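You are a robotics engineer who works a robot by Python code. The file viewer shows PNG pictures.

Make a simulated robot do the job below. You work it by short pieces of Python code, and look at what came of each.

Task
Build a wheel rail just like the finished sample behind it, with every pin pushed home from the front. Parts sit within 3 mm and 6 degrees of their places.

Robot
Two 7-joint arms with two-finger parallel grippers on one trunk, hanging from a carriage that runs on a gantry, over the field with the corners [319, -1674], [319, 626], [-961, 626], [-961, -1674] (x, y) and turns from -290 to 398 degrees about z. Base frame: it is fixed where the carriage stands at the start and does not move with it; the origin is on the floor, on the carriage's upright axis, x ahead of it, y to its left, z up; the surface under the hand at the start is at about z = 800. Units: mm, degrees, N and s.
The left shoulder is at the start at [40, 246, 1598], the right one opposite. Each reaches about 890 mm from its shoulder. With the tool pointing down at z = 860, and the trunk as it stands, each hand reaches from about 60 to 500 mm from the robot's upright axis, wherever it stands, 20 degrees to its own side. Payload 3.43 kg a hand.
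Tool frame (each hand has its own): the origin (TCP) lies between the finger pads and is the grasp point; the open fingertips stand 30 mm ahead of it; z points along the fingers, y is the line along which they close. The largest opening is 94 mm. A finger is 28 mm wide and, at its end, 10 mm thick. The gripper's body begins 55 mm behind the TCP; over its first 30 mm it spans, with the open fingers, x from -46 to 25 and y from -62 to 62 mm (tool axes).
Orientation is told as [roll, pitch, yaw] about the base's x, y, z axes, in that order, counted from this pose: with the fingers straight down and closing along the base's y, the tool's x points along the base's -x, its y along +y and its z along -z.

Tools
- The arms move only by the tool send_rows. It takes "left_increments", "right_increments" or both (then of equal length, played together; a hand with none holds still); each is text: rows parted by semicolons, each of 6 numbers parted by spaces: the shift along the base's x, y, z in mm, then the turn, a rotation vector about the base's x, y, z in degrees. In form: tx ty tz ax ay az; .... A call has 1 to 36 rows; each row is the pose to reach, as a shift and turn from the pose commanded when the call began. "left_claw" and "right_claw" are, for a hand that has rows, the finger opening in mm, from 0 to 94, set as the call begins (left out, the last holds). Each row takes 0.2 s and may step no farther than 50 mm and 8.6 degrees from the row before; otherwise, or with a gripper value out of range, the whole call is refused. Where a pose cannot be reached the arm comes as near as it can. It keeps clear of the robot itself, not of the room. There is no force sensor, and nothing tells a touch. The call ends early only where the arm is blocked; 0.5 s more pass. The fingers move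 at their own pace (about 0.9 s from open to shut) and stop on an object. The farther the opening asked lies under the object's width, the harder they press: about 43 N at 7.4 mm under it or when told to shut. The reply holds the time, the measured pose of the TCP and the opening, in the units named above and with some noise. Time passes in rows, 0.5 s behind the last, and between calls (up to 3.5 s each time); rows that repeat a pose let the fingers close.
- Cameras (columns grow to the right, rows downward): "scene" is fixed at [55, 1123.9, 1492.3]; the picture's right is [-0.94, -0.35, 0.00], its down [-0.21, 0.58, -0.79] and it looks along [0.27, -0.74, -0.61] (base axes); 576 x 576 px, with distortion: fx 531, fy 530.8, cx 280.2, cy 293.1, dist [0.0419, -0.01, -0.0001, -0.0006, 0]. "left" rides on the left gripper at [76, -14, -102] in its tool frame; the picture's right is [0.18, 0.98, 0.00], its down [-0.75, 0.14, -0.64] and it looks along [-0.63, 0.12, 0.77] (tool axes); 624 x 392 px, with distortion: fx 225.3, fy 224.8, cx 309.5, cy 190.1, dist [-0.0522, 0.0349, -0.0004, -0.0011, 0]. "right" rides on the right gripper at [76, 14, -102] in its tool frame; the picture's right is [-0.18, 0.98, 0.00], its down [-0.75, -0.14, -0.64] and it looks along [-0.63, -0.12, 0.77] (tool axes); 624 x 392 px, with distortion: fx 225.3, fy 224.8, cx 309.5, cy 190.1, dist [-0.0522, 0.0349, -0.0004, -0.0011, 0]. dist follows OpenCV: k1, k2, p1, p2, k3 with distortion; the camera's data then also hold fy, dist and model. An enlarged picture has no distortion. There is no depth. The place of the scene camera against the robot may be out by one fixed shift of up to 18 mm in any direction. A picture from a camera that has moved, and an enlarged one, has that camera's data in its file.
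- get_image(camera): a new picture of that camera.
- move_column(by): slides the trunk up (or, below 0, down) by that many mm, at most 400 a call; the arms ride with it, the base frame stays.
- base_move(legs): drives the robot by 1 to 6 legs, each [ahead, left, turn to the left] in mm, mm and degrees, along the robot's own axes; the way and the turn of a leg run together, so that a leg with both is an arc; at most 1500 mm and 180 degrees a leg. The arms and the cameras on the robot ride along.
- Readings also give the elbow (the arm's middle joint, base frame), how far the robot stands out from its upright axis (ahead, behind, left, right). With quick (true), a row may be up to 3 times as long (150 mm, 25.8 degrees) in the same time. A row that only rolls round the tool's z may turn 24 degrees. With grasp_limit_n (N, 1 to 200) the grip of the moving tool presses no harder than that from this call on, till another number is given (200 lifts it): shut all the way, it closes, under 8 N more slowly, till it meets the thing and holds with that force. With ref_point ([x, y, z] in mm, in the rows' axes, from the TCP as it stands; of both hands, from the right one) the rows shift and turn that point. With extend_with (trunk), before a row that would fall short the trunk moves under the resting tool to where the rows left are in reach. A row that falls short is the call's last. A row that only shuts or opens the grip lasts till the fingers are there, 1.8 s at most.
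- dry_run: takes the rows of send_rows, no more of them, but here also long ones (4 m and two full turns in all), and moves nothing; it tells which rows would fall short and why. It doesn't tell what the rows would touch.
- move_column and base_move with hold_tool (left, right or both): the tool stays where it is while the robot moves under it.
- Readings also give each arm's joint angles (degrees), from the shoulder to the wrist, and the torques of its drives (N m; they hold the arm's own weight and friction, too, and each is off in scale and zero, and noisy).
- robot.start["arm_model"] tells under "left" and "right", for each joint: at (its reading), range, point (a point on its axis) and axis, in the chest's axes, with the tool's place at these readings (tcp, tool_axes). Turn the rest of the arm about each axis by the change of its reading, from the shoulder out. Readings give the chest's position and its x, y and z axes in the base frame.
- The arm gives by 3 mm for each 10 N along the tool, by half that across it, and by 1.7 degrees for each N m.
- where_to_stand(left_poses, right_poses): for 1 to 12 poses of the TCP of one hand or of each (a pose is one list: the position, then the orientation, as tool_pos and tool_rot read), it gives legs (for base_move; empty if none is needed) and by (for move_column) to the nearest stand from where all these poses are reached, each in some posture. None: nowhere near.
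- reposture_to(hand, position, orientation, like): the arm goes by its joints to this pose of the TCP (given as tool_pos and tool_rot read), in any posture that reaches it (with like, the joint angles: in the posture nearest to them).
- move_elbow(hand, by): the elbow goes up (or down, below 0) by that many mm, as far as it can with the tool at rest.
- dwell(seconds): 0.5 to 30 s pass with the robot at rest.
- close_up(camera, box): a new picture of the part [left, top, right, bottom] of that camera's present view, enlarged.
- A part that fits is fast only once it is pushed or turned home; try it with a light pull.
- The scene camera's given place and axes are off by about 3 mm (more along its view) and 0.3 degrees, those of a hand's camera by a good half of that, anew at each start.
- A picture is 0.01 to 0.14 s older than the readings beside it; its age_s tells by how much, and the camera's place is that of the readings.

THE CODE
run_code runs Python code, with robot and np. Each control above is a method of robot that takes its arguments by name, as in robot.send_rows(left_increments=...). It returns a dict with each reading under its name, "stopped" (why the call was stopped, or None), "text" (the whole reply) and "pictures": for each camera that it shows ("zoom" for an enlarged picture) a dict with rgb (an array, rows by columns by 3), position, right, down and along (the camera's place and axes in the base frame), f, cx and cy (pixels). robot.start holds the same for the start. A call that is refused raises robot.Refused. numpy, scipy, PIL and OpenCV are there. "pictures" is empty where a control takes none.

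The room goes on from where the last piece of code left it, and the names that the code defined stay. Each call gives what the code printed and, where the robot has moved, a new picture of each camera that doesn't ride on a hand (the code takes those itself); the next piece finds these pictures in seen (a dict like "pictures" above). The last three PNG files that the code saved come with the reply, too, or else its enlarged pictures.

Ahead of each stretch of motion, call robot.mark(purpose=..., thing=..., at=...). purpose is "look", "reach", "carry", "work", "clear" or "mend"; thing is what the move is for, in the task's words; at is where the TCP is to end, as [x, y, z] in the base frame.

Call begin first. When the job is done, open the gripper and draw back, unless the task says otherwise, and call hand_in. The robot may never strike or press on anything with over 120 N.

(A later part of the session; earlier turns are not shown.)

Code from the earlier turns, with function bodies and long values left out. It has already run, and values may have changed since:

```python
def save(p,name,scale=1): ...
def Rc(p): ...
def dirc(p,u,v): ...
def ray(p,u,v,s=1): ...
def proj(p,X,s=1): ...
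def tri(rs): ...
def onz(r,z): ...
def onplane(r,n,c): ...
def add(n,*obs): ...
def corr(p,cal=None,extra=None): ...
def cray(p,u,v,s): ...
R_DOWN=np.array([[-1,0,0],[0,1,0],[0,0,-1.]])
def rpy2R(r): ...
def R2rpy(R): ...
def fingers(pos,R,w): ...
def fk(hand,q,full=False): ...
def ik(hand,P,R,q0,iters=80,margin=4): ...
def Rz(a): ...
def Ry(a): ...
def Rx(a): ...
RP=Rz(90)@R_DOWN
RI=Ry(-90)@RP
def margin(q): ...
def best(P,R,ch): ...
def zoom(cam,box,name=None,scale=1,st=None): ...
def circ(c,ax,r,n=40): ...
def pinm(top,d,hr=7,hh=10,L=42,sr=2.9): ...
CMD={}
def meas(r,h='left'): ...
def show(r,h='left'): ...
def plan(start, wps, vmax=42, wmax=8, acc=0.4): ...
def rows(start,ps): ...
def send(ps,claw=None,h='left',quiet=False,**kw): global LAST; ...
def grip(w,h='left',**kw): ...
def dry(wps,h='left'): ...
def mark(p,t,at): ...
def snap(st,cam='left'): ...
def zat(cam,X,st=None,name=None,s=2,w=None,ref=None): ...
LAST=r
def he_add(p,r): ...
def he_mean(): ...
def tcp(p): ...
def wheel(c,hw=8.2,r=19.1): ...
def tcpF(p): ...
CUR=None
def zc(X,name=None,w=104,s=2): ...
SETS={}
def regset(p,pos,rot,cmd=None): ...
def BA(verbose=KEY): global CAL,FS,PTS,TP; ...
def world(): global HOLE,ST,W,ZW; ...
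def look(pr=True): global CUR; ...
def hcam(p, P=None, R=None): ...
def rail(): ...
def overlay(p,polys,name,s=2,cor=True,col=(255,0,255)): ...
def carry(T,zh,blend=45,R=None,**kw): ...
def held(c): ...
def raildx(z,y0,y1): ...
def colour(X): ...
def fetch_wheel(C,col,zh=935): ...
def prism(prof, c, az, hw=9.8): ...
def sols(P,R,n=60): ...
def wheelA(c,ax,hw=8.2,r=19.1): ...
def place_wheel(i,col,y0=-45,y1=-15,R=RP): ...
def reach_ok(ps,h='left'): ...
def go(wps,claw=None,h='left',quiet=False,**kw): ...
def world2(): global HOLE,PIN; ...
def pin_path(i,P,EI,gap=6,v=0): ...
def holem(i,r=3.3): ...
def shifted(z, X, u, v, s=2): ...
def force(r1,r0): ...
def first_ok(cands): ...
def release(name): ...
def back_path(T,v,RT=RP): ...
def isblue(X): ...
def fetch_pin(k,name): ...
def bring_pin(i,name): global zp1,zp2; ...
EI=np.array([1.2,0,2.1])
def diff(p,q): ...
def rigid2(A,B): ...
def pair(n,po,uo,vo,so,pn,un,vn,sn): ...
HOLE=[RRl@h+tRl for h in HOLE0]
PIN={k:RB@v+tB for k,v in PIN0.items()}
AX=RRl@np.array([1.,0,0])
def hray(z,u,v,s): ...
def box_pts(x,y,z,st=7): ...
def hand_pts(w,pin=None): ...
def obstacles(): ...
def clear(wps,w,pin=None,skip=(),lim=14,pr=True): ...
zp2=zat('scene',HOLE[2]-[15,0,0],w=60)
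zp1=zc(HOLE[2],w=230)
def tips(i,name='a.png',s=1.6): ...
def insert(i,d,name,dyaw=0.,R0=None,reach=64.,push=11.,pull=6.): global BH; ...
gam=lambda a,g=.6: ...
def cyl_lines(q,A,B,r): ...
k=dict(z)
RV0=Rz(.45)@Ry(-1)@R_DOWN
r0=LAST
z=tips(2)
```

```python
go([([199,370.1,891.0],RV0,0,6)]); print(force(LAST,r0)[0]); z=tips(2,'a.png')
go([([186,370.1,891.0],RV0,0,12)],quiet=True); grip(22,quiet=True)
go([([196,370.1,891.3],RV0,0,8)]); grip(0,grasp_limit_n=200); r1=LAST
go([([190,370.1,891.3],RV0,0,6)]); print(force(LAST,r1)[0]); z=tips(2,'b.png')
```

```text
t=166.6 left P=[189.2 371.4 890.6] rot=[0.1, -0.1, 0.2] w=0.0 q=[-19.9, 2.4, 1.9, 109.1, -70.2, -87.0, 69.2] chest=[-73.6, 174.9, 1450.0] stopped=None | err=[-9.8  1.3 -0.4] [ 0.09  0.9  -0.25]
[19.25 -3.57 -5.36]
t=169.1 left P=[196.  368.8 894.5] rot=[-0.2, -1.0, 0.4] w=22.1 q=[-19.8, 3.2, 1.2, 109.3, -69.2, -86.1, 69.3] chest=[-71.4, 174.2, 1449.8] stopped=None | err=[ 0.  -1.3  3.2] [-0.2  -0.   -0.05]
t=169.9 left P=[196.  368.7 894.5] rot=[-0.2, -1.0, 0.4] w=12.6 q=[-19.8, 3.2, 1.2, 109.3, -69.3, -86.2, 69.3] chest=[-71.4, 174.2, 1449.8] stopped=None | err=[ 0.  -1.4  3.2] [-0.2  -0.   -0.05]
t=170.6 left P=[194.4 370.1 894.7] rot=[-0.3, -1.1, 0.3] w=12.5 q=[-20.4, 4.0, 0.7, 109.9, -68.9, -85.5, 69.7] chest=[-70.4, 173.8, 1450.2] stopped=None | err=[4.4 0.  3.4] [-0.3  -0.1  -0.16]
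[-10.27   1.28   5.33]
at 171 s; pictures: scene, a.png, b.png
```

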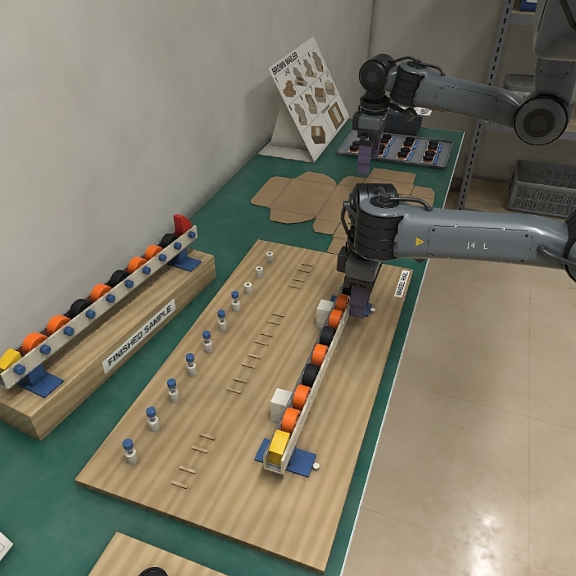

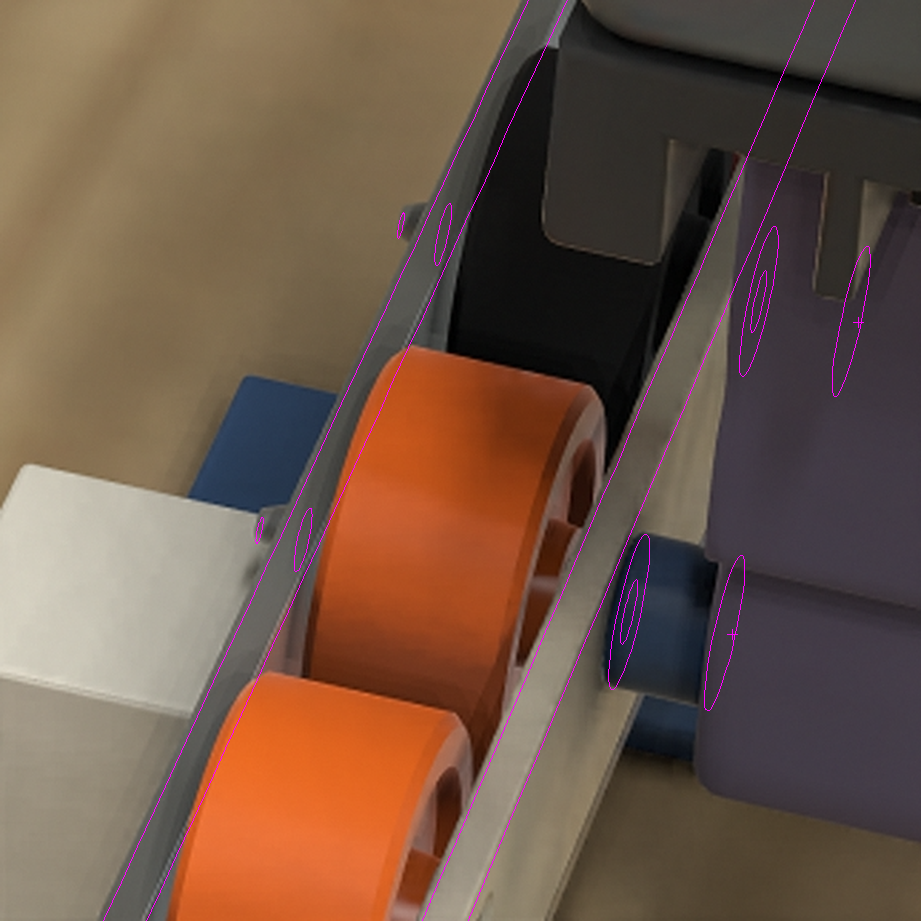

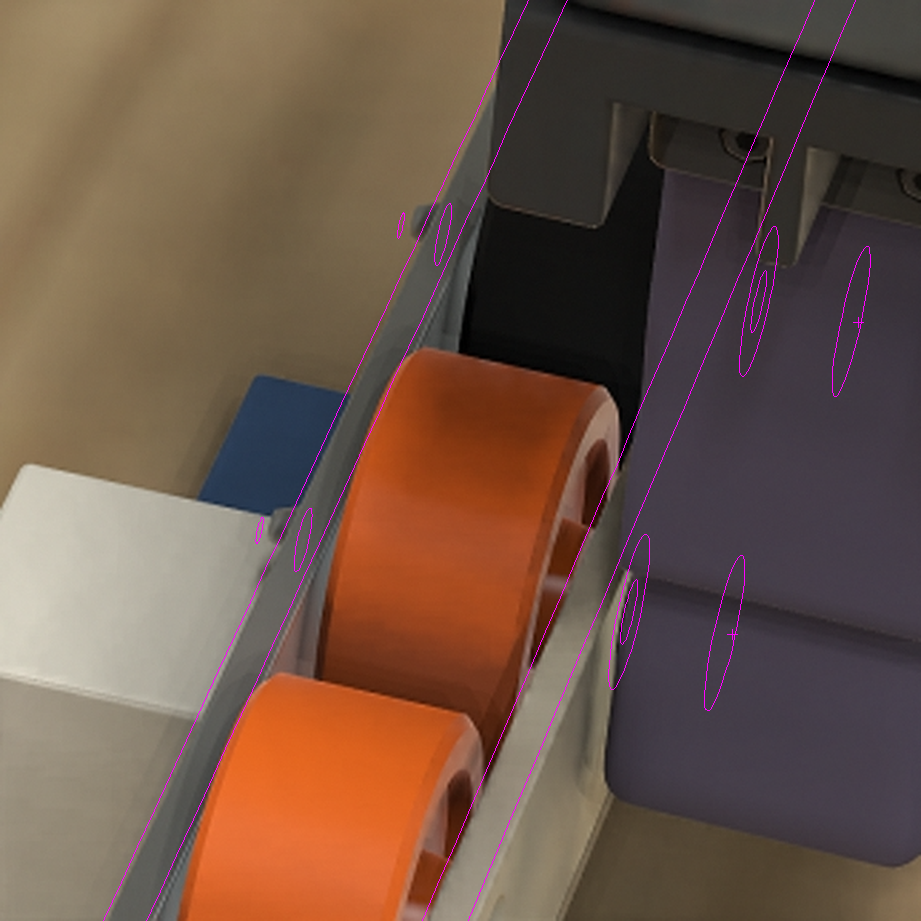

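```python
import inspect
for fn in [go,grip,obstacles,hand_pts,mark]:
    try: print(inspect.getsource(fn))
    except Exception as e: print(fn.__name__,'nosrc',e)
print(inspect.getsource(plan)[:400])
print(LAST['text'])
p=robot.get_image(camera='scene')['pictures']['scene']
from PIL import Image
Image.fromarray(p['rgb']).resize((1152,1152),Image.LANCZOS).save('a.png')
tips(2,'b.png')
```

```text
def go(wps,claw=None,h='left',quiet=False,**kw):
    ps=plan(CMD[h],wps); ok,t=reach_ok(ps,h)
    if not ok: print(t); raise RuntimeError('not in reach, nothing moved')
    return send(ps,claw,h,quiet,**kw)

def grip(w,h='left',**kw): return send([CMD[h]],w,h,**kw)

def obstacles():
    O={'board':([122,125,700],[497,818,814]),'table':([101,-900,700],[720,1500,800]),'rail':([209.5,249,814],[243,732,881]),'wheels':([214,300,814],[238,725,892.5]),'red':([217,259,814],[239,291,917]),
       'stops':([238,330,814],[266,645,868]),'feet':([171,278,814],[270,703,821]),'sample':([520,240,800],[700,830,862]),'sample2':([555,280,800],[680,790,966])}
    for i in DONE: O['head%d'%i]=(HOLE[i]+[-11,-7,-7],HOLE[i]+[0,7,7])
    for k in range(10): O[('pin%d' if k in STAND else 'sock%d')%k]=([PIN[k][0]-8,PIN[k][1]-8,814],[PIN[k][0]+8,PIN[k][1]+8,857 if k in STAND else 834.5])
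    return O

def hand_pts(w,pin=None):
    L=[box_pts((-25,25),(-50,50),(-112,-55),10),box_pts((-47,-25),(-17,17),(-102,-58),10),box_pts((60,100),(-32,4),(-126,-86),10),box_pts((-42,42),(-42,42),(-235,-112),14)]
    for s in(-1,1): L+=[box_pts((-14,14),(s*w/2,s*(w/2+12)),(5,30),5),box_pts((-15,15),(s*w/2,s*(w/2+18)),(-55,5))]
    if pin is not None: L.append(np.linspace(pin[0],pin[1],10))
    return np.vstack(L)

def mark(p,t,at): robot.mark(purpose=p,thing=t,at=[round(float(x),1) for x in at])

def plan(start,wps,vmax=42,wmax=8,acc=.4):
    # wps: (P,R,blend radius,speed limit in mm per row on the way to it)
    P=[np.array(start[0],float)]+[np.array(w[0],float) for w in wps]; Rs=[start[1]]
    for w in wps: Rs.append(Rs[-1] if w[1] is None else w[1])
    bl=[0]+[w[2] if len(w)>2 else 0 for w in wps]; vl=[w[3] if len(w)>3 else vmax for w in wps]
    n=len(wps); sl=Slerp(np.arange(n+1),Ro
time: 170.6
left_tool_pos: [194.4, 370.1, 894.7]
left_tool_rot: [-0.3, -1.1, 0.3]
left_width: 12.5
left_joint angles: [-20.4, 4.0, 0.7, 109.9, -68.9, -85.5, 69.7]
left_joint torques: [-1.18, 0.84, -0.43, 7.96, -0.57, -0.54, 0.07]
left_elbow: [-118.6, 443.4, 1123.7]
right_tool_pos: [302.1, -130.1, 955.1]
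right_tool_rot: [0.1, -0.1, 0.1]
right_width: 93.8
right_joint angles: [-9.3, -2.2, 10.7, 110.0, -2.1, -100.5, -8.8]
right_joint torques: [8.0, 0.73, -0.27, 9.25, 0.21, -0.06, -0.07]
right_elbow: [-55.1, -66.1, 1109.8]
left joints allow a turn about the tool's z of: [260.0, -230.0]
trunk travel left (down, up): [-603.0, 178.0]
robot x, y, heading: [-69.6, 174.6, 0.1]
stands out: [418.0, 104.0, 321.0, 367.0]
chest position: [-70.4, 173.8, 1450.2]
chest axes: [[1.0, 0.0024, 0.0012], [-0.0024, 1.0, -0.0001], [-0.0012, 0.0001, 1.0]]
at 171 s; pictures: a.png, b.png
```

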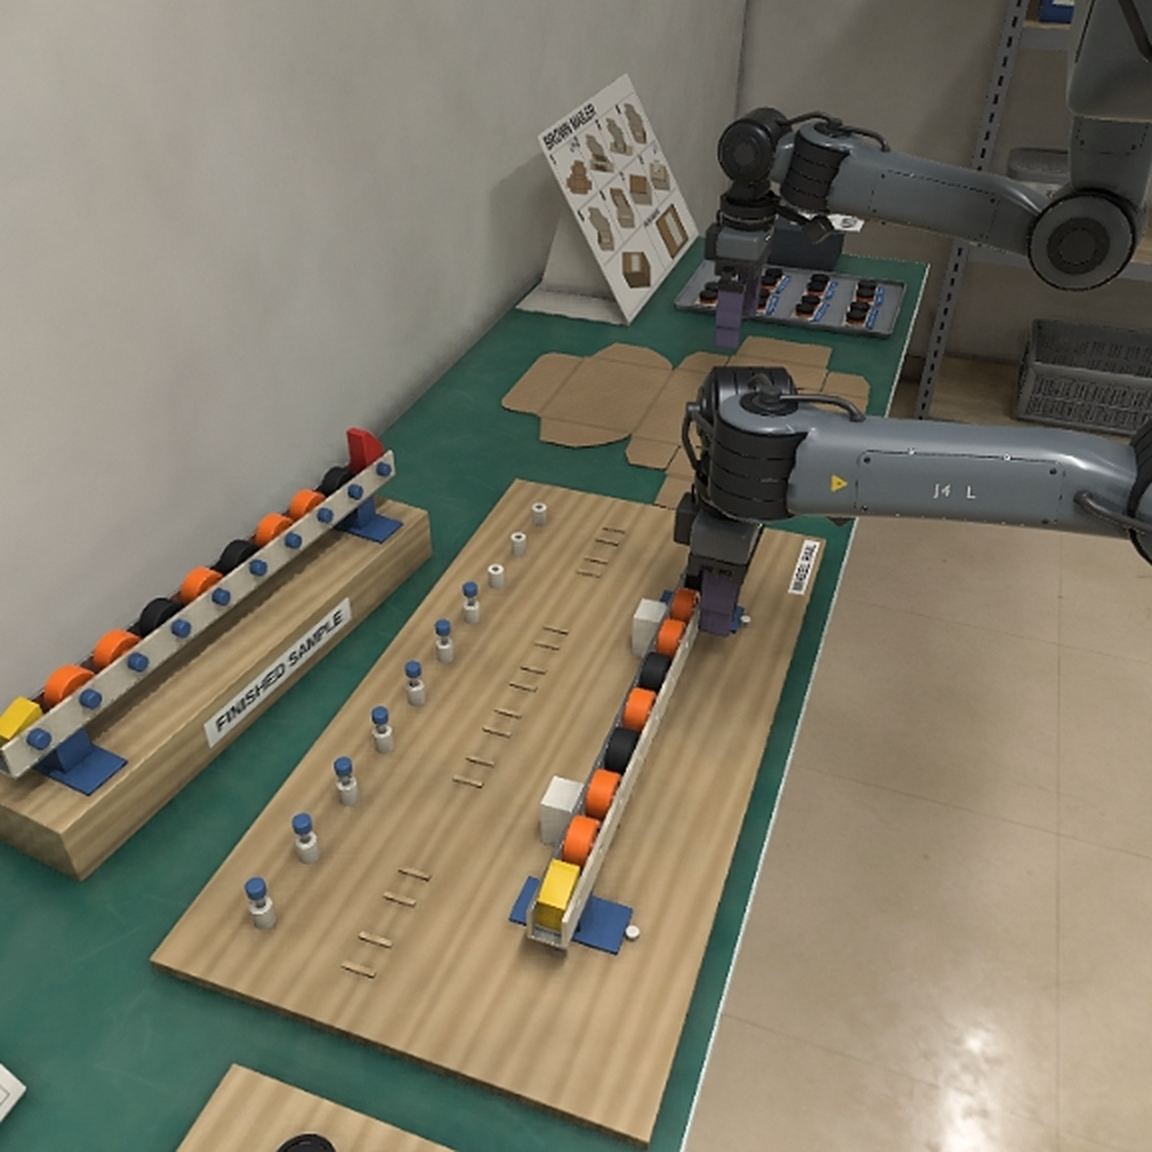

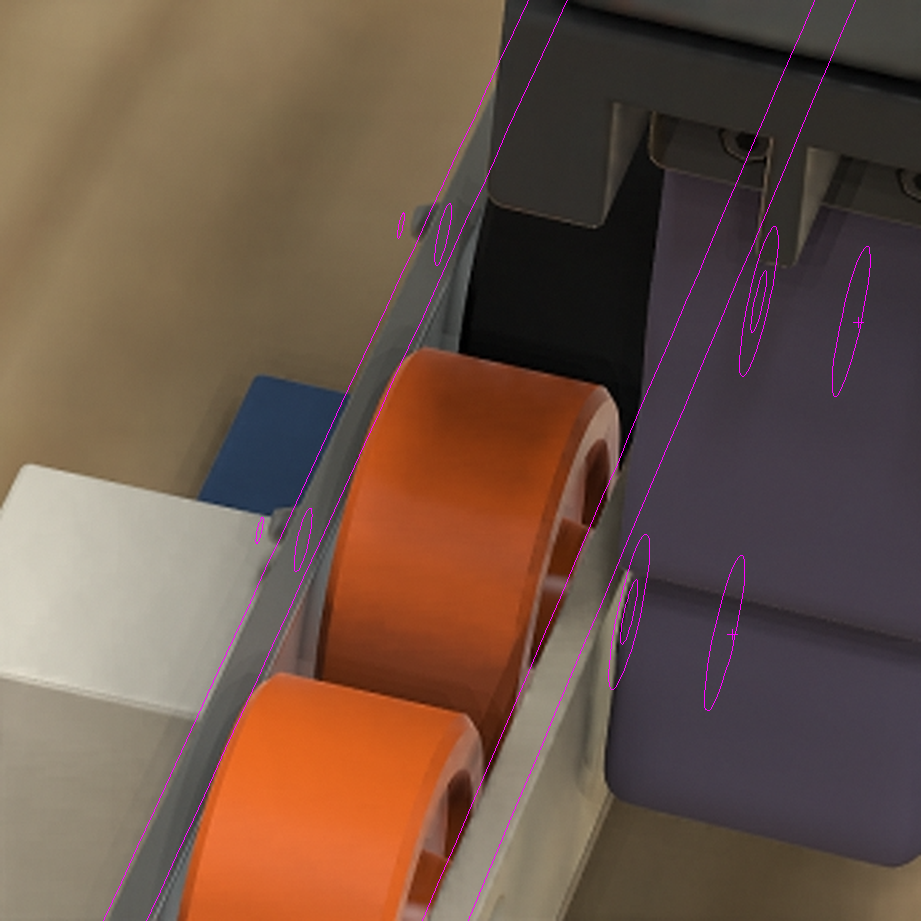

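```python
DONE=[0,1,2]
P,R=CMD['left']; k=3
T=np.array([PIN[k][0]-.3,PIN[k][1]+.3,876.2])
w3=[([186,370,912],R,8,18),([205,372,936],Rz(12)@R_DOWN,22),([330,382,938],Rz(55)@R_DOWN,40),([T[0],T[1],T[2]+36],RP,20),(T+[0,0,13],RP,4,22),(T,RP,0,10)]
clear(w3,26,lim=20); print(reach_ok(plan(CMD['left'],w3)))
# a higher way back for the later pins
def back_path(T,v,RT=RP):
    P=CMD['left'][0]; y=P[1]; ym=lambda t: y+(T[1]-y)*t
    mid={1:[([200,ym(.1),952],Ry(-76)@RP,30),([325,ym(.55),952],Ry(-43)@RP,40)],
         2:[([210,ym(.1),950],Ry(-84)@RP,30),([345,ym(.6),948],Ry(-56)@RP,40)],
         0:[([190,ym(.1),955],Ry(-66)@RP,30),([300,ym(.5),955],Ry(-35)@RP,40)]}[v]
    return [([154,y,P[2]],RI,5,14),([148,y,925],RI,20)]+mid+[([T[0],T[1],T[2]+36],RT,20),(T+[0,0,13],RT,4,22),(T,RT,0,10)]
sv=CMD['left']
for i in range(3,9):
    CMD['left']=(np.array([HOLE[i][0]-65+32.7-6-1.2,HOLE[i][1],870.5]),RI); DONE=list(range(i+1)); STAND=list(range(i+1,10))
    Tk=np.array([PIN[i+1][0]-.3,PIN[i+1][1]+.3,876.2])
    for v in (1,2,0): print(i,v,end=' '); clear(back_path(Tk,v),26,lim=20)
for i in range(3,10):
    Tk=np.array([PIN[i][0]-.3,PIN[i][1]+.3,876.2]); CMD['left']=(Tk,RP); DONE=list(range(i)); STAND=list(range(i+1,10))
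    for v in (1,2,0): print('carry',i,v,end=' '); clear(pin_path(i,Tk,EI,v=v),12.5,pin=([0,0,22],[0,0,64.5]),skip=('sock%d'%i,),lim=20)
CMD['left']=sv; DONE=[0,1,2]; STAND=list(range(3,10))
```

```text
rows 17 near: {'rail': (4.9, 1.8), 'wheels': (3.0, 2.8), 'head1': (15.7, 1.0), 'head2': (5.7, 1.0), 'pin3': (4.8, 16.0)}
(True, 'every row is in reach')
3 1 rows 19 near: {'board': (12.8, 0.8), 'rail': (11.8, 0.8), 'wheels': (16.3, 0.8), 'head3': (6.8, 0.8), 'pin4': (4.8, 18.0)}
3 2 rows 20 near: {'board': (12.8, 0.8), 'rail': (11.8, 0.8), 'wheels': (16.3, 0.8), 'head3': (6.8, 0.8), 'pin4': (4.8, 19.0)}
3 0 rows 19 near: {'board': (12.8, 0.8), 'rail': (11.8, 0.8), 'wheels': (16.3, 0.8), 'head3': (6.8, 0.8), 'pin4': (4.8, 18.0)}
4 1 rows 19 near: {'board': (13.1, 0.8), 'rail': (12.2, 0.8), 'wheels': (16.7, 0.8), 'head4': (6.8, 0.8), 'pin5': (4.8, 18.0)}
4 2 rows 20 near: {'board': (13.0, 0.8), 'rail': (12.1, 0.8), 'wheels': (16.6, 0.8), 'head4': (6.8, 0.8), 'pin5': (4.8, 19.0)}
4 0 rows 19 near: {'board': (13.1, 0.8), 'rail': (12.2, 0.8), 'wheels': (16.7, 0.8), 'head4': (6.8, 0.8), 'pin5': (4.8, 18.0)}
5 1 rows 19 near: {'board': (13.4, 0.8), 'rail': (12.5, 0.8), 'wheels': (17.0, 0.8), 'head5': (6.7, 0.8), 'pin6': (4.8, 18.0)}
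5 2 rows 20 near: {'board': (13.3, 0.8), 'rail': (12.5, 0.8), 'wheels': (17.0, 0.8), 'head5': (6.7, 0.8), 'pin6': (4.8, 19.0)}
5 0 rows 19 near: {'board': (13.3, 0.8), 'rail': (12.5, 0.8), 'wheels': (17.0, 0.8), 'head5': (6.7, 0.8), 'pin6': (4.8, 18.0)}
6 1 rows 19 near: {'board': (13.6, 0.8), 'rail': (12.9, 0.8), 'wheels': (17.4, 0.8), 'head6': (6.7, 0.8), 'pin7': (4.8, 18.0)}
6 2 rows 20 near: {'board': (13.6, 0.8), 'rail': (12.9, 0.8), 'wheels': (17.4, 0.8), 'head6': (6.6, 0.8), 'pin7': (4.8, 19.0)}
6 0 rows 19 near: {'board': (13.6, 0.8), 'rail': (12.9, 0.8), 'wheels': (17.4, 0.8), 'head6': (6.6, 0.8), 'pin7': (4.8, 18.0)}
7 1 rows 19 near: {'board': (13.9, 0.8), 'rail': (13.3, 0.8), 'wheels': (17.8, 0.8), 'head7': (6.6, 0.8), 'pin8': (4.8, 18.0)}
7 2 rows 20 near: {'board': (13.9, 0.8), 'rail': (13.2, 0.8), 'wheels': (17.7, 0.8), 'head7': (6.6, 0.8), 'pin8': (4.8, 19.0)}
7 0 rows 19 near: {'board': (13.9, 0.8), 'rail': (13.3, 0.8), 'wheels': (17.8, 0.8), 'head7': (6.6, 0.8), 'pin8': (4.8, 18.0)}
8 1 rows 19 near: {'board': (14.2, 0.8), 'rail': (13.7, 0.8), 'wheels': (18.2, 0.8), 'head8': (6.5, 0.8), 'pin9': (4.8, 18.0)}
8 2 rows 20 near: {'board': (14.2, 0.8), 'rail': (13.6, 0.8), 'wheels': (18.1, 0.8), 'head8': (6.5, 0.8), 'pin9': (4.8, 19.0)}
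8 0 rows 19 near: {'board': (14.2, 0.8), 'rail': (13.6, 0.8), 'wheels': (18.1, 0.8), 'head8': (6.5, 0.8), 'pin9': (4.8, 18.0)}
carry 3 1 rows 20 near: {'board': (5.8, 0.8), 'table': (19.8, 0.8), 'rail': (4.2, 20.0), 'wheels': (8.7, 20.0)}
carry 3 2 rows 20 near: {'board': (6.3, 0.8), 'rail': (4.2, 20.0), 'wheels': (8.7, 20.0)}
carry 3 0 rows 19 near: {'board': (6.0, 0.8), 'rail': (4.2, 19.0), 'wheels': (8.7, 19.0)}
carry 4 1 rows 20 near: {'board': (5.8, 0.8), 'table': (19.8, 0.8), 'rail': (4.6, 20.0), 'wheels': (9.1, 20.0)}
carry 4 2 rows 20 near: {'board': (6.3, 0.8), 'rail': (4.6, 20.0), 'wheels': (9.1, 20.0)}
carry 4 0 rows 19 near: {'board': (6.0, 0.8), 'rail': (4.6, 19.0), 'wheels': (9.1, 19.0)}
carry 5 1 rows 20 near: {'board': (5.8, 0.8), 'table': (19.8, 0.8), 'rail': (5.0, 20.0), 'wheels': (9.5, 20.0)}
carry 5 2 rows 20 near: {'board': (6.3, 0.8), 'rail': (5.0, 20.0), 'wheels': (9.5, 20.0)}
carry 5 0 rows 19 near: {'board': (6.0, 0.8), 'rail': (5.0, 19.0), 'wheels': (9.5, 19.0)}
carry 6 1 rows 20 near: {'board': (5.8, 0.8), 'table': (19.8, 0.8), 'rail': (5.3, 20.0), 'wheels': (9.8, 20.0)}
carry 6 2 rows 21 near: {'board': (5.7, 0.8), 'table': (19.7, 0.8), 'rail': (5.3, 21.0), 'wheels': (9.8, 21.0)}
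carry 6 0 rows 19 near: {'board': (6.0, 0.8), 'rail': (5.3, 19.0), 'wheels': (9.8, 19.0)}
carry 7 1 rows 20 near: {'board': (5.8, 0.8), 'table': (19.8, 0.8), 'rail': (5.7, 20.0), 'wheels': (10.2, 20.0)}
carry 7 2 rows 21 near: {'board': (5.7, 0.8), 'table': (19.7, 0.8), 'rail': (5.7, 21.0), 'wheels': (10.2, 21.0)}
carry 7 0 rows 19 near: {'board': (6.0, 0.8), 'rail': (5.7, 19.0), 'wheels': (10.2, 19.0)}
carry 8 1 rows 20 near: {'board': (5.8, 0.8), 'table': (19.8, 0.8), 'rail': (6.1, 20.0), 'wheels': (10.6, 20.0)}
carry 8 2 rows 21 near: {'board': (5.8, 0.8), 'table': (19.8, 0.8), 'rail': (6.1, 21.0), 'wheels': (10.6, 21.0)}
carry 8 0 rows 19 near: {'board': (6.0, 0.8), 'rail': (6.1, 19.0), 'wheels': (10.6, 19.0)}
carry 9 1 rows 20 near: {'board': (5.8, 0.8), 'table': (19.8, 0.8), 'rail': (6.5, 20.0), 'wheels': (11.0, 20.0)}
carry 9 2 rows 21 near: {'board': (5.8, 0.8), 'table': (19.8, 0.8), 'rail': (6.5, 21.0), 'wheels': (11.0, 21.0)}
carry 9 0 rows 19 near: {'board': (6.0, 0.8), 'rail': (6.5, 19.0), 'wheels': (11.0, 19.0)}
at 171 s; pictures: scene
```

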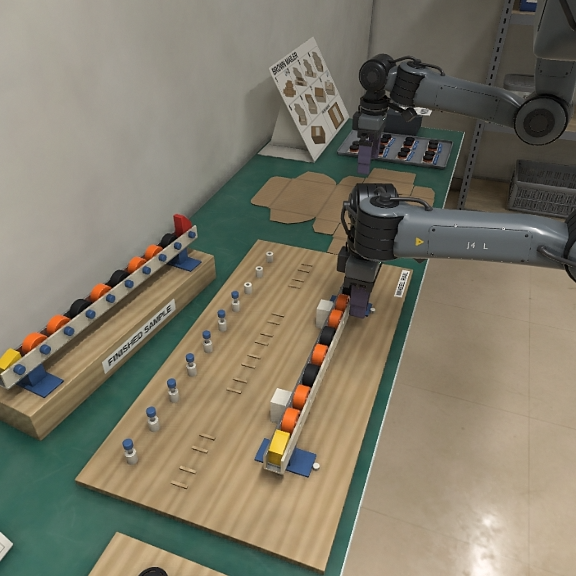

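```python
P,R=CMD['left']
for zt,xb,ya in((945,182,10),(950,180,15),(942,178,10)):
    w3=[([xb+2,370,903],R,5,14),([xb,371,zt],Rz(ya)@R_DOWN,22),([320,382,zt],Rz(55)@R_DOWN,40),([T[0],T[1],T[2]+38],RP,20),(T+[0,0,13],RP,4,22),(T,RP,0,10)]
    clear(w3,26,lim=20); print(reach_ok(plan(CMD['left'],w3)))
    clear(w3,26,lim=20,skip=('rail','head1','head2','pin3'))
    print(np.round([p[0] for p in plan(CMD['left'],w3)][:8]))
```

```text
rows 17 near: {'rail': (6.9, 0.8), 'wheels': (11.0, 0.8), 'head1': (15.7, 0.8), 'head2': (5.7, 0.8), 'pin3': (4.8, 16.0)}
(True, 'every row is in reach')
rows 17 near: {'wheels': (11.0, 0.8)}
[[186. 370. 898.]
 [184. 370. 910.]
 [185. 371. 936.]
 [201. 373. 945.]
 [223. 374. 945.]
 [247. 376. 945.]
 [271. 378. 945.]
 [295. 380. 945.]]
rows 17 near: {'rail': (7.6, 0.8), 'wheels': (11.6, 0.8), 'head1': (15.7, 0.8), 'head2': (5.7, 0.8), 'pin3': (4.8, 16.0)}
(True, 'every row is in reach')
rows 17 near: {'wheels': (11.6, 0.8)}
[[185. 370. 898.]
 [182. 370. 908.]
 [181. 370. 925.]
 [192. 372. 949.]
 [208. 373. 950.]
 [236. 375. 950.]
 [264. 378. 950.]
 [291. 380. 950.]]
rows 17 near: {'rail': (8.2, 0.8), 'wheels': (12.2, 0.8), 'head1': (15.8, 0.8), 'head2': (5.8, 0.8), 'pin3': (4.8, 16.0)}
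(True, 'every row is in reach')
rows 17 near: {'wheels': (12.2, 0.8)}
[[185. 370. 898.]
 [180. 370. 908.]
 [180. 371. 931.]
 [197. 372. 942.]
 [218. 374. 942.]
 [243. 376. 942.]
 [268. 378. 942.]
 [293. 380. 942.]]
at 171 s; pictures: scene
```

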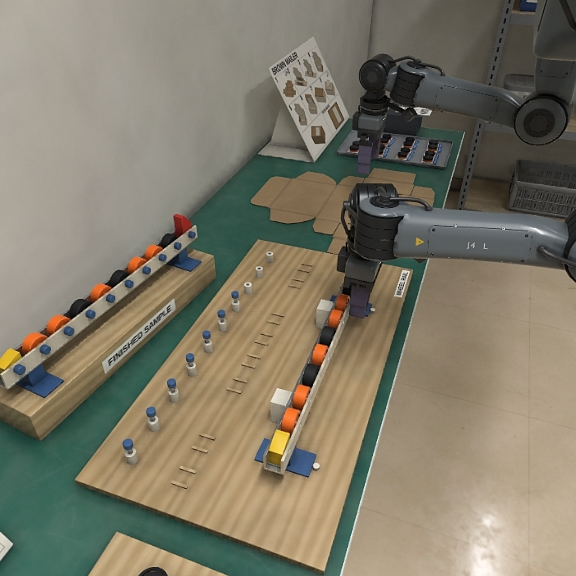

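```python
P,R=CMD['left']
def fetch_pin(k,name,wps=None):
    T=np.array([PIN[k][0]-.3,PIN[k][1]+.3,876.2]); mark('reach',name,PIN[k]+[0,0,22.5])
    r=go(wps or first_ok([back_path(T,v) for v in(1,2,0)]),quiet=True)
    if r['stopped']: raise RuntimeError(r['stopped'])
    look()
    z=zc(PIN[k],w=104); overlay(z,pinm(PIN[k],[0,0,-1])[:1],'c.png',1)
    u,v=proj(hcam(z),PIN[k])[0].round().astype(int); c=z['rgb'][v-8:v+9,u-8:u+9].reshape(-1,3).mean(0); print('head colour',c)
    if c[2]<1.15*c[0]: raise RuntimeError('pin not there')
    r=grip(0,grasp_limit_n=200,quiet=True); print('w',r['left_width'])
    if abs(r['left_width']-12.7)>1: raise RuntimeError('odd width %s'%r['left_width'])
w3=[([181,370,903],R,5,14),([178,371,940],Rz(18)@R_DOWN,22),([320,382,940],Rz(60)@R_DOWN,40),([T[0],T[1],T[2]+38],RP,20),(T+[0,0,13],RP,4,22),(T,RP,0,10)]
c=clear(w3,26,lim=12,skip=('head2','pin3','rail')); assert not c or min(v[0] for v in c.values())>10
assert reach_ok(plan(CMD['left'],w3))[0]
mark('clear','pin 2',[181,370,905]); grip(26,quiet=True)
fetch_pin(3,'pin 3',w3)
```

```text
rows 17 near: {'wheels': (11.9, 0.8)}
L46 TCP [436.38 389.19 880.56] rpy [-0.23 -0.13 90.05] minus cmd [-0.46 -0.85  4.36] [ 0.13 -0.23  0.05] w 26.7
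head colour [ 68.94  82.52 104.07]
w 12.5
at 177 s; pictures: scene, c.png
```

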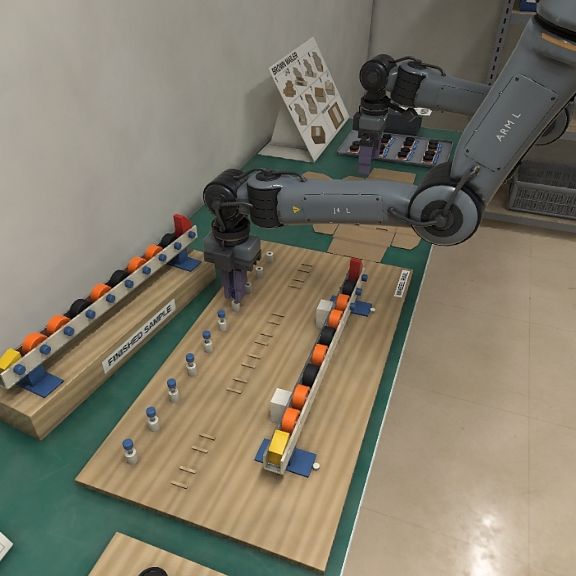

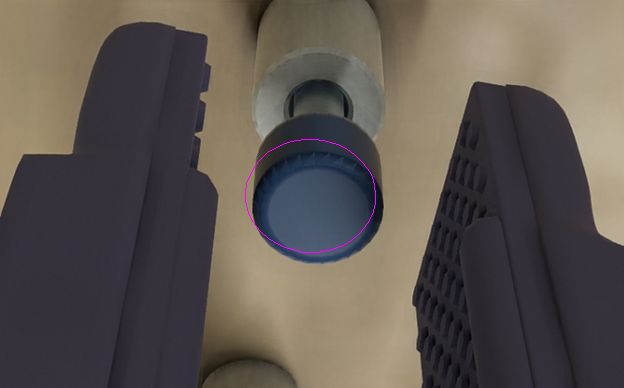

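```python
STAND=list(range(4,10))
z=zat('scene',HOLE[1]+[5,0,0],w=72); overlay(z,sum([pinm(HOLE[j]-AX*10,AX,hh=9.3,L=43) for j in range(3)],[])+rail(),'c.png',1.6)
bring_pin(3,'pin 3'); print(LAST['stopped'])
```

```text
t=181.1 left P=[139.5 418.1 873.9] rot=[-89.8, -0.2, 89.8] w=12.5 q=[-42.4, 5.4, -10.3, 79.4, 18.0, 52.4, 101.4] chest=[-71.1, 174.2, 1449.1] stopped=None | err=[-0.8  -0.35  3.4 ] [ 0.2  0.2 -0.2]
L47 TCP [139.15 417.84 873.98] rpy [-89.86  -0.17  89.83] minus cmd [-1.15 -0.61  3.48] [ 0.17  0.14 -0.17] w 12.5
None
at 181 s; pictures: scene, c.png, a.png, b.png
```

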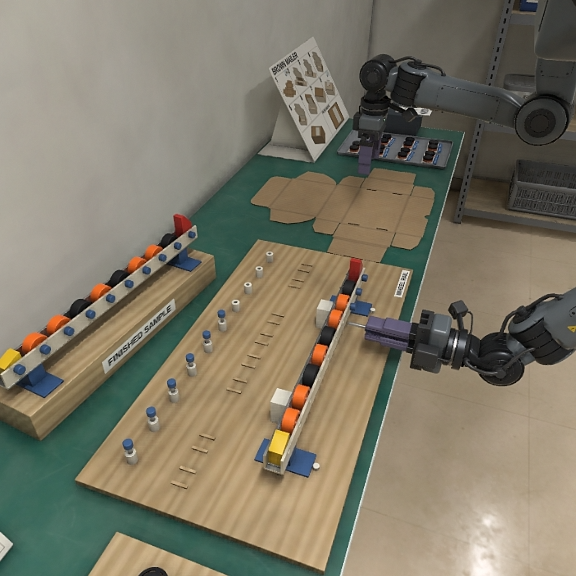

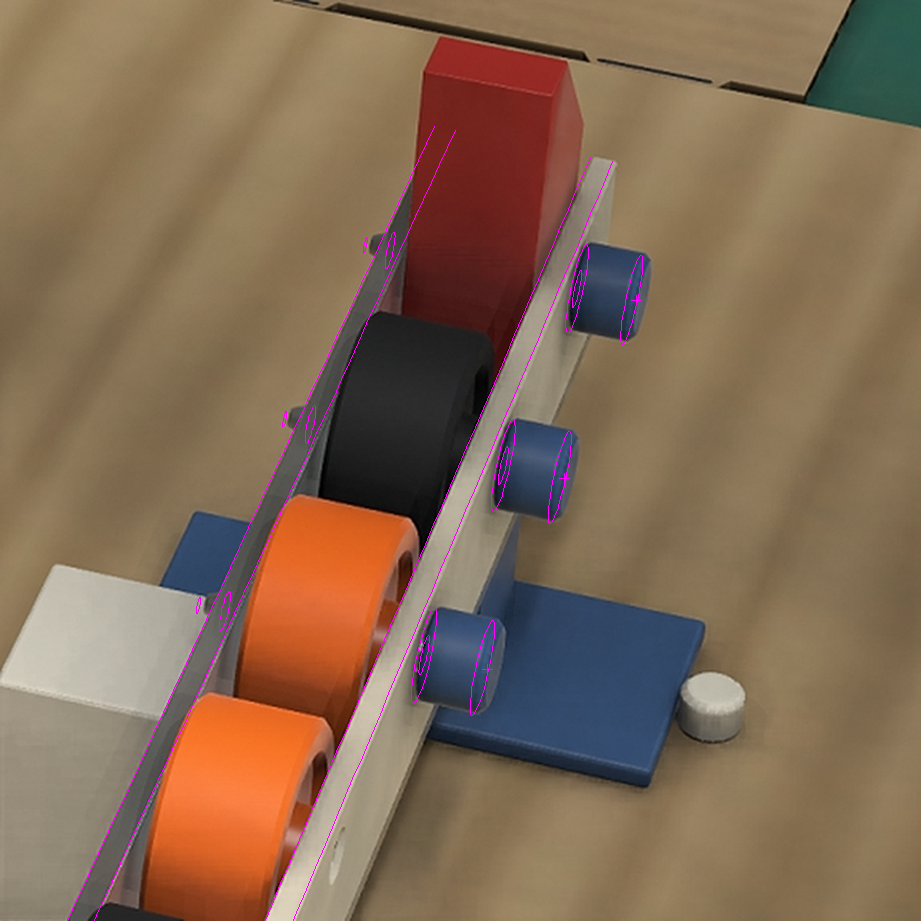

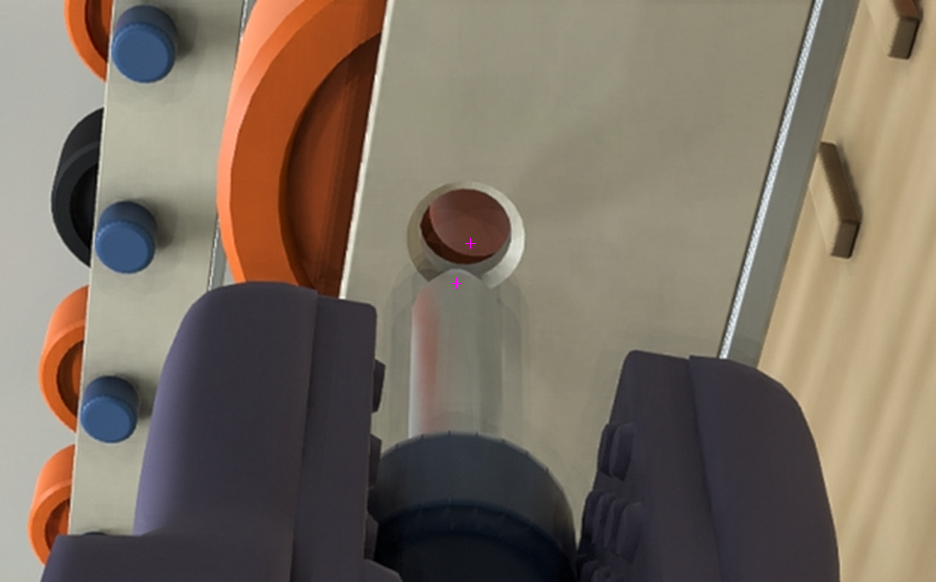

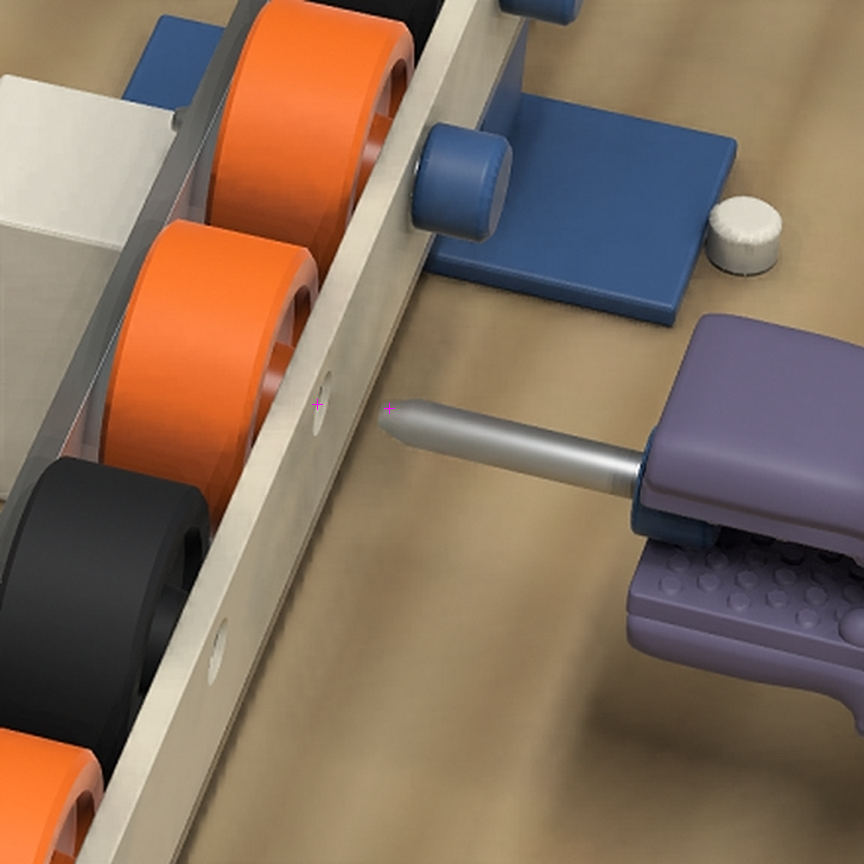

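```python
def aim(i,uh,ut,us):
    H=HOLE[i]-[.8,0,0]
    q,e=shifted(zp1,H,*uh,1.5); tip,res=tri([ray(q,*ut,1.5),cray(zp2,*us,1.5)])
    S=SETS[CUR['set']]; print('cam shift',e,'tip',tip,'res',res,'d',HOLE[i]-tip,'tip in tool',S['R'].T@(tip-S['P']-e),'rpy',R2rpy(S['R']))
    return HOLE[i]-tip
d=aim(3,(465,238),(459,291),(382,415))
```

```text
cam shift [-0.28  0.55 -0.53] tip [204.21 418.84 873.2 ] res [0.3337535481709094, 0.3337535481708077] d [ 8.29 -0.4  -0.6 ] tip in tool [-0.65  0.09 65.34] rpy [-89.86  -0.17  89.83]
at 181 s; pictures: none, as the robot has not moved
```

```python
insert(3,d+[0,0,.3],'pin 3',dyaw=.6)
```

```text
half [-1.69 -0.61  3.31]
push [-11.89  -0.15   2.71] [15.71  0.32 -5.06]
pull [ 3.71 -0.21  2.91] [-9.38  0.63  7.2 ] came back 1.4000000000000057
at 185 s; pictures: scene, a.png, b.png
```

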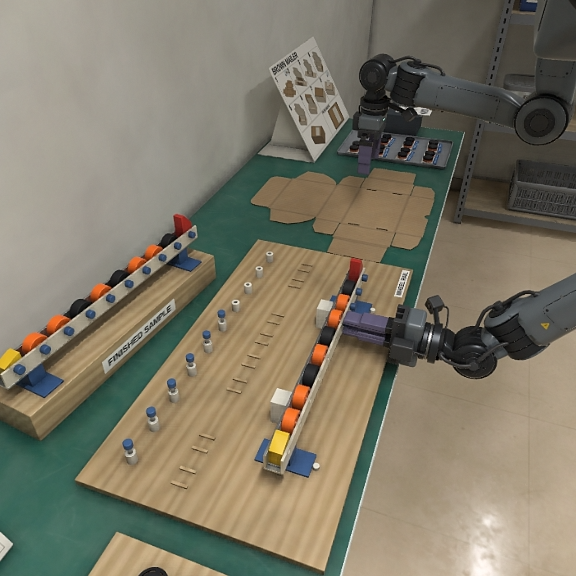

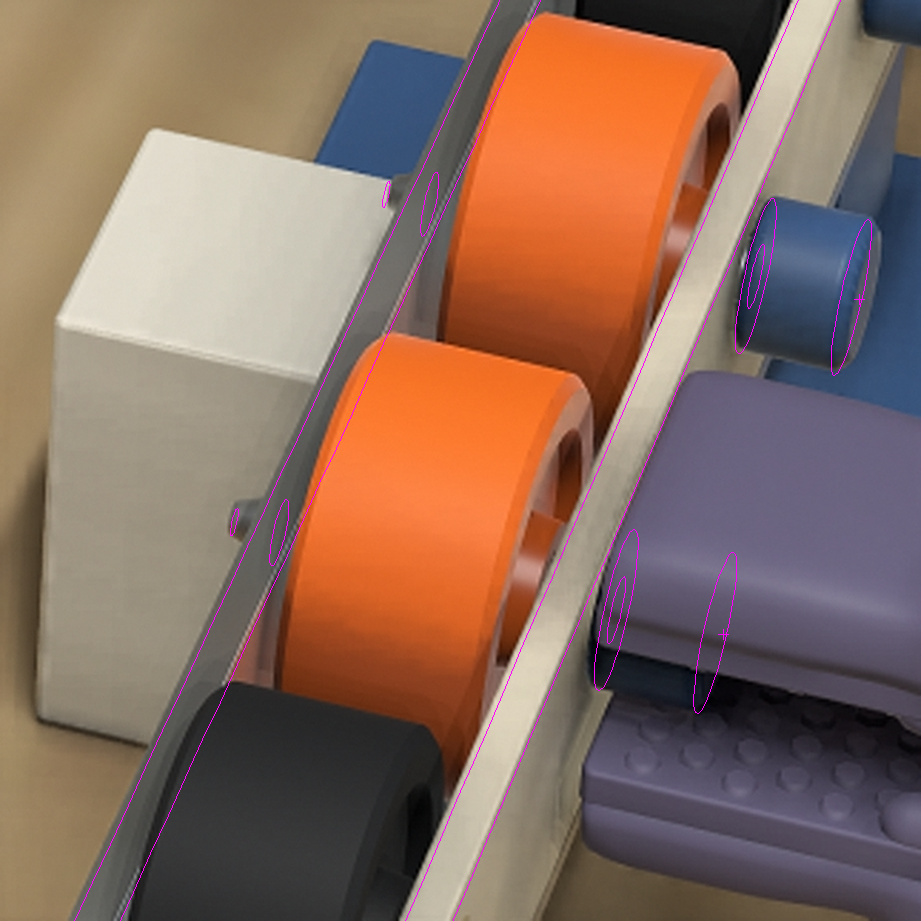

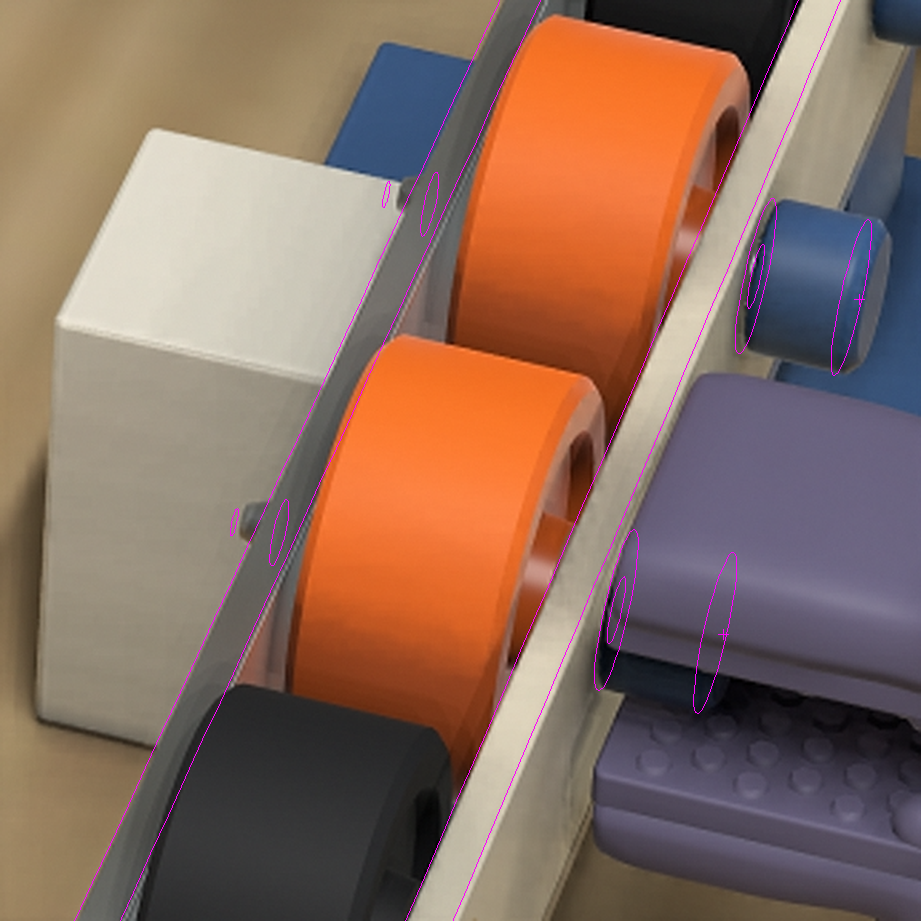

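```python
def nxt(k):
    global DONE,STAND
    DONE=list(range(k)); STAND=list(range(k,10))
    release('pin %d'%(k-1)); fetch_pin(k,'pin %d'%k); STAND=list(range(k+1,10))
    z=zat('scene',HOLE[k-1]+[5,-24,0],w=60); overlay(z,sum([pinm(HOLE[j]-AX*10,AX,hh=9.3,L=43) for j in range(k-2,k)],[])+rail(),'c.png',1.4)
    bring_pin(k,'pin %d'%k)
nxt(4)
```

```text
L48 TCP [437.15 451.88 880.01] rpy [-0.14 -0.03 89.85] minus cmd [ 0.72 -0.17  3.81] [ 0.03 -0.14 -0.15] w 26.3
head colour [64.64 77.28 97.44]
w 12.5
t=195.4 left P=[138.8 465.3 873.1] rot=[-90.3, -0.2, 89.9] w=12.5 q=[-42.6, 7.0, -3.9, 78.5, 12.5, 53.7, 102.6] chest=[-70.8, 174.7, 1451.3] stopped=None | err=[-1.12 -1.14  2.6 ] [ 0.2 -0.3 -0.1]
L49 TCP [138.17 465.42 873.38] rpy [-90.25  -0.21  89.92] minus cmd [-1.75 -1.03  2.88] [ 0.21 -0.25 -0.08] w 12.5
at 195 s; pictures: scene, c.png, a.png, b.png
```

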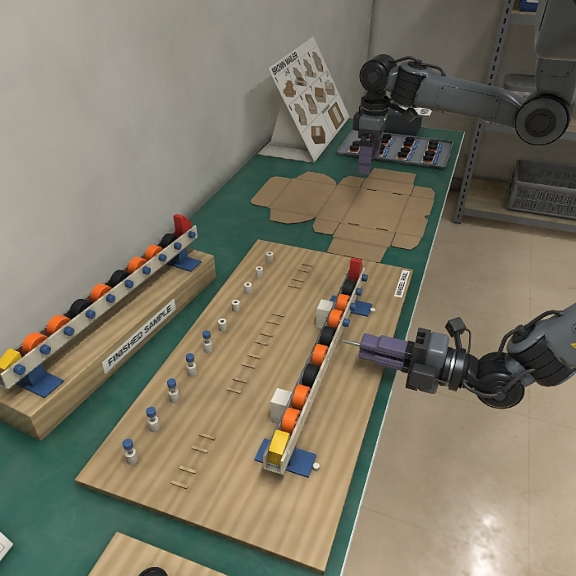

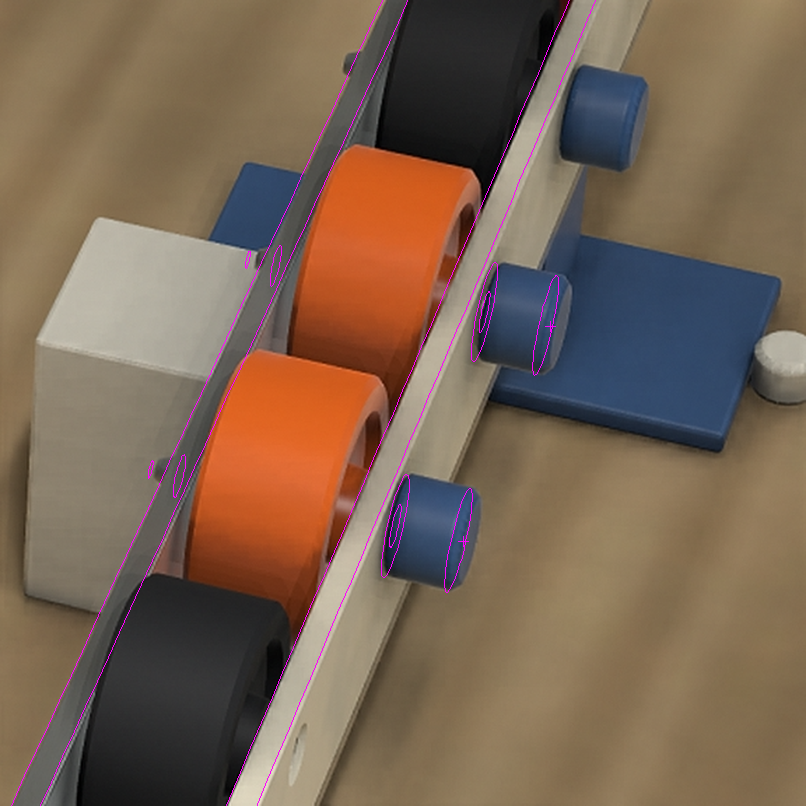

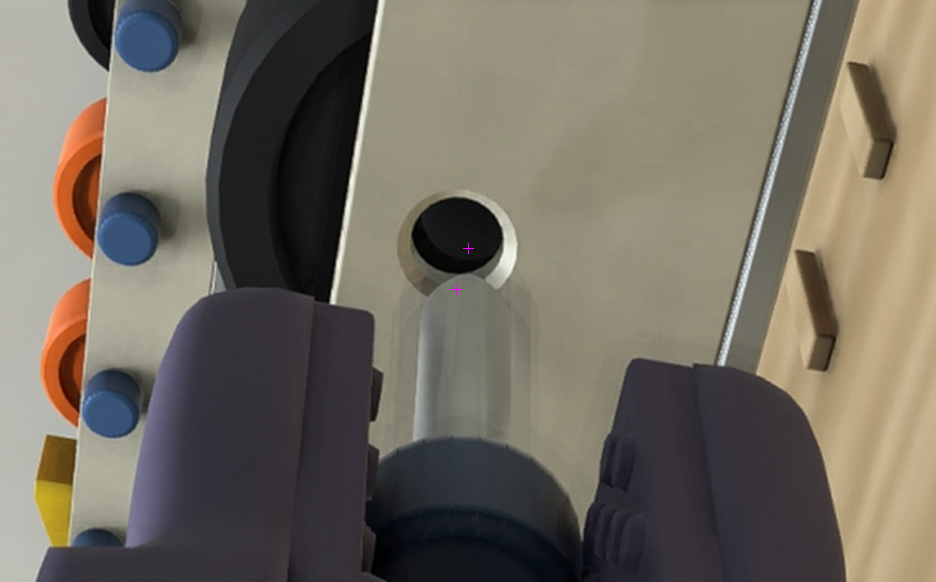

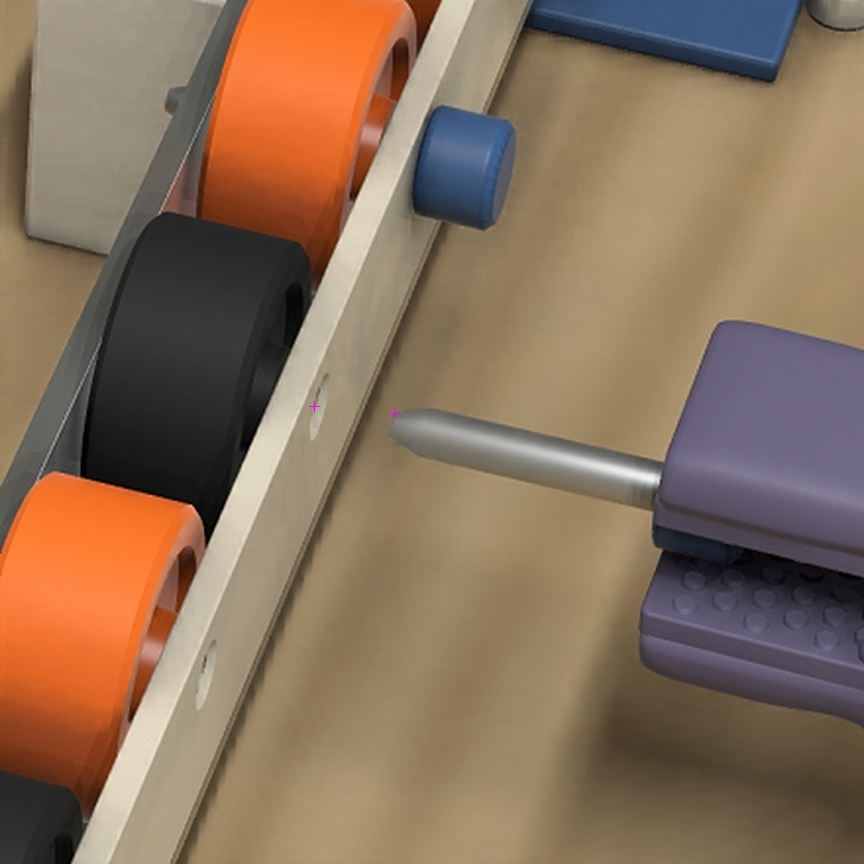

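```python
d=aim(4,(457.5,246),(469,296),(393,425))
assert abs(d[1])<2.5 and abs(d[2])<2.5 and 5<d[0]<12
insert(4,d+[0,0,.2],'pin 4',dyaw=.6)
```

```text
cam shift [-0.2   0.32 -0.85] tip [202.59 465.89 872.  ] res [0.18226964058441797, 0.18226964058462755] d [9.53 0.56 0.6 ] tip in tool [-0.23  0.82 64.61] rpy [-90.25  -0.21  89.92]
half [-3.95 -0.66  2.1 ]
push [-11.75  -0.51   1.7 ] [16.12  2.08 -8.04]
pull [ 4.95 -0.36  3.4 ] [-10.23  -0.05   5.44] came back 0.30000000000001137
at 199 s; pictures: scene, a.png, b.png
```

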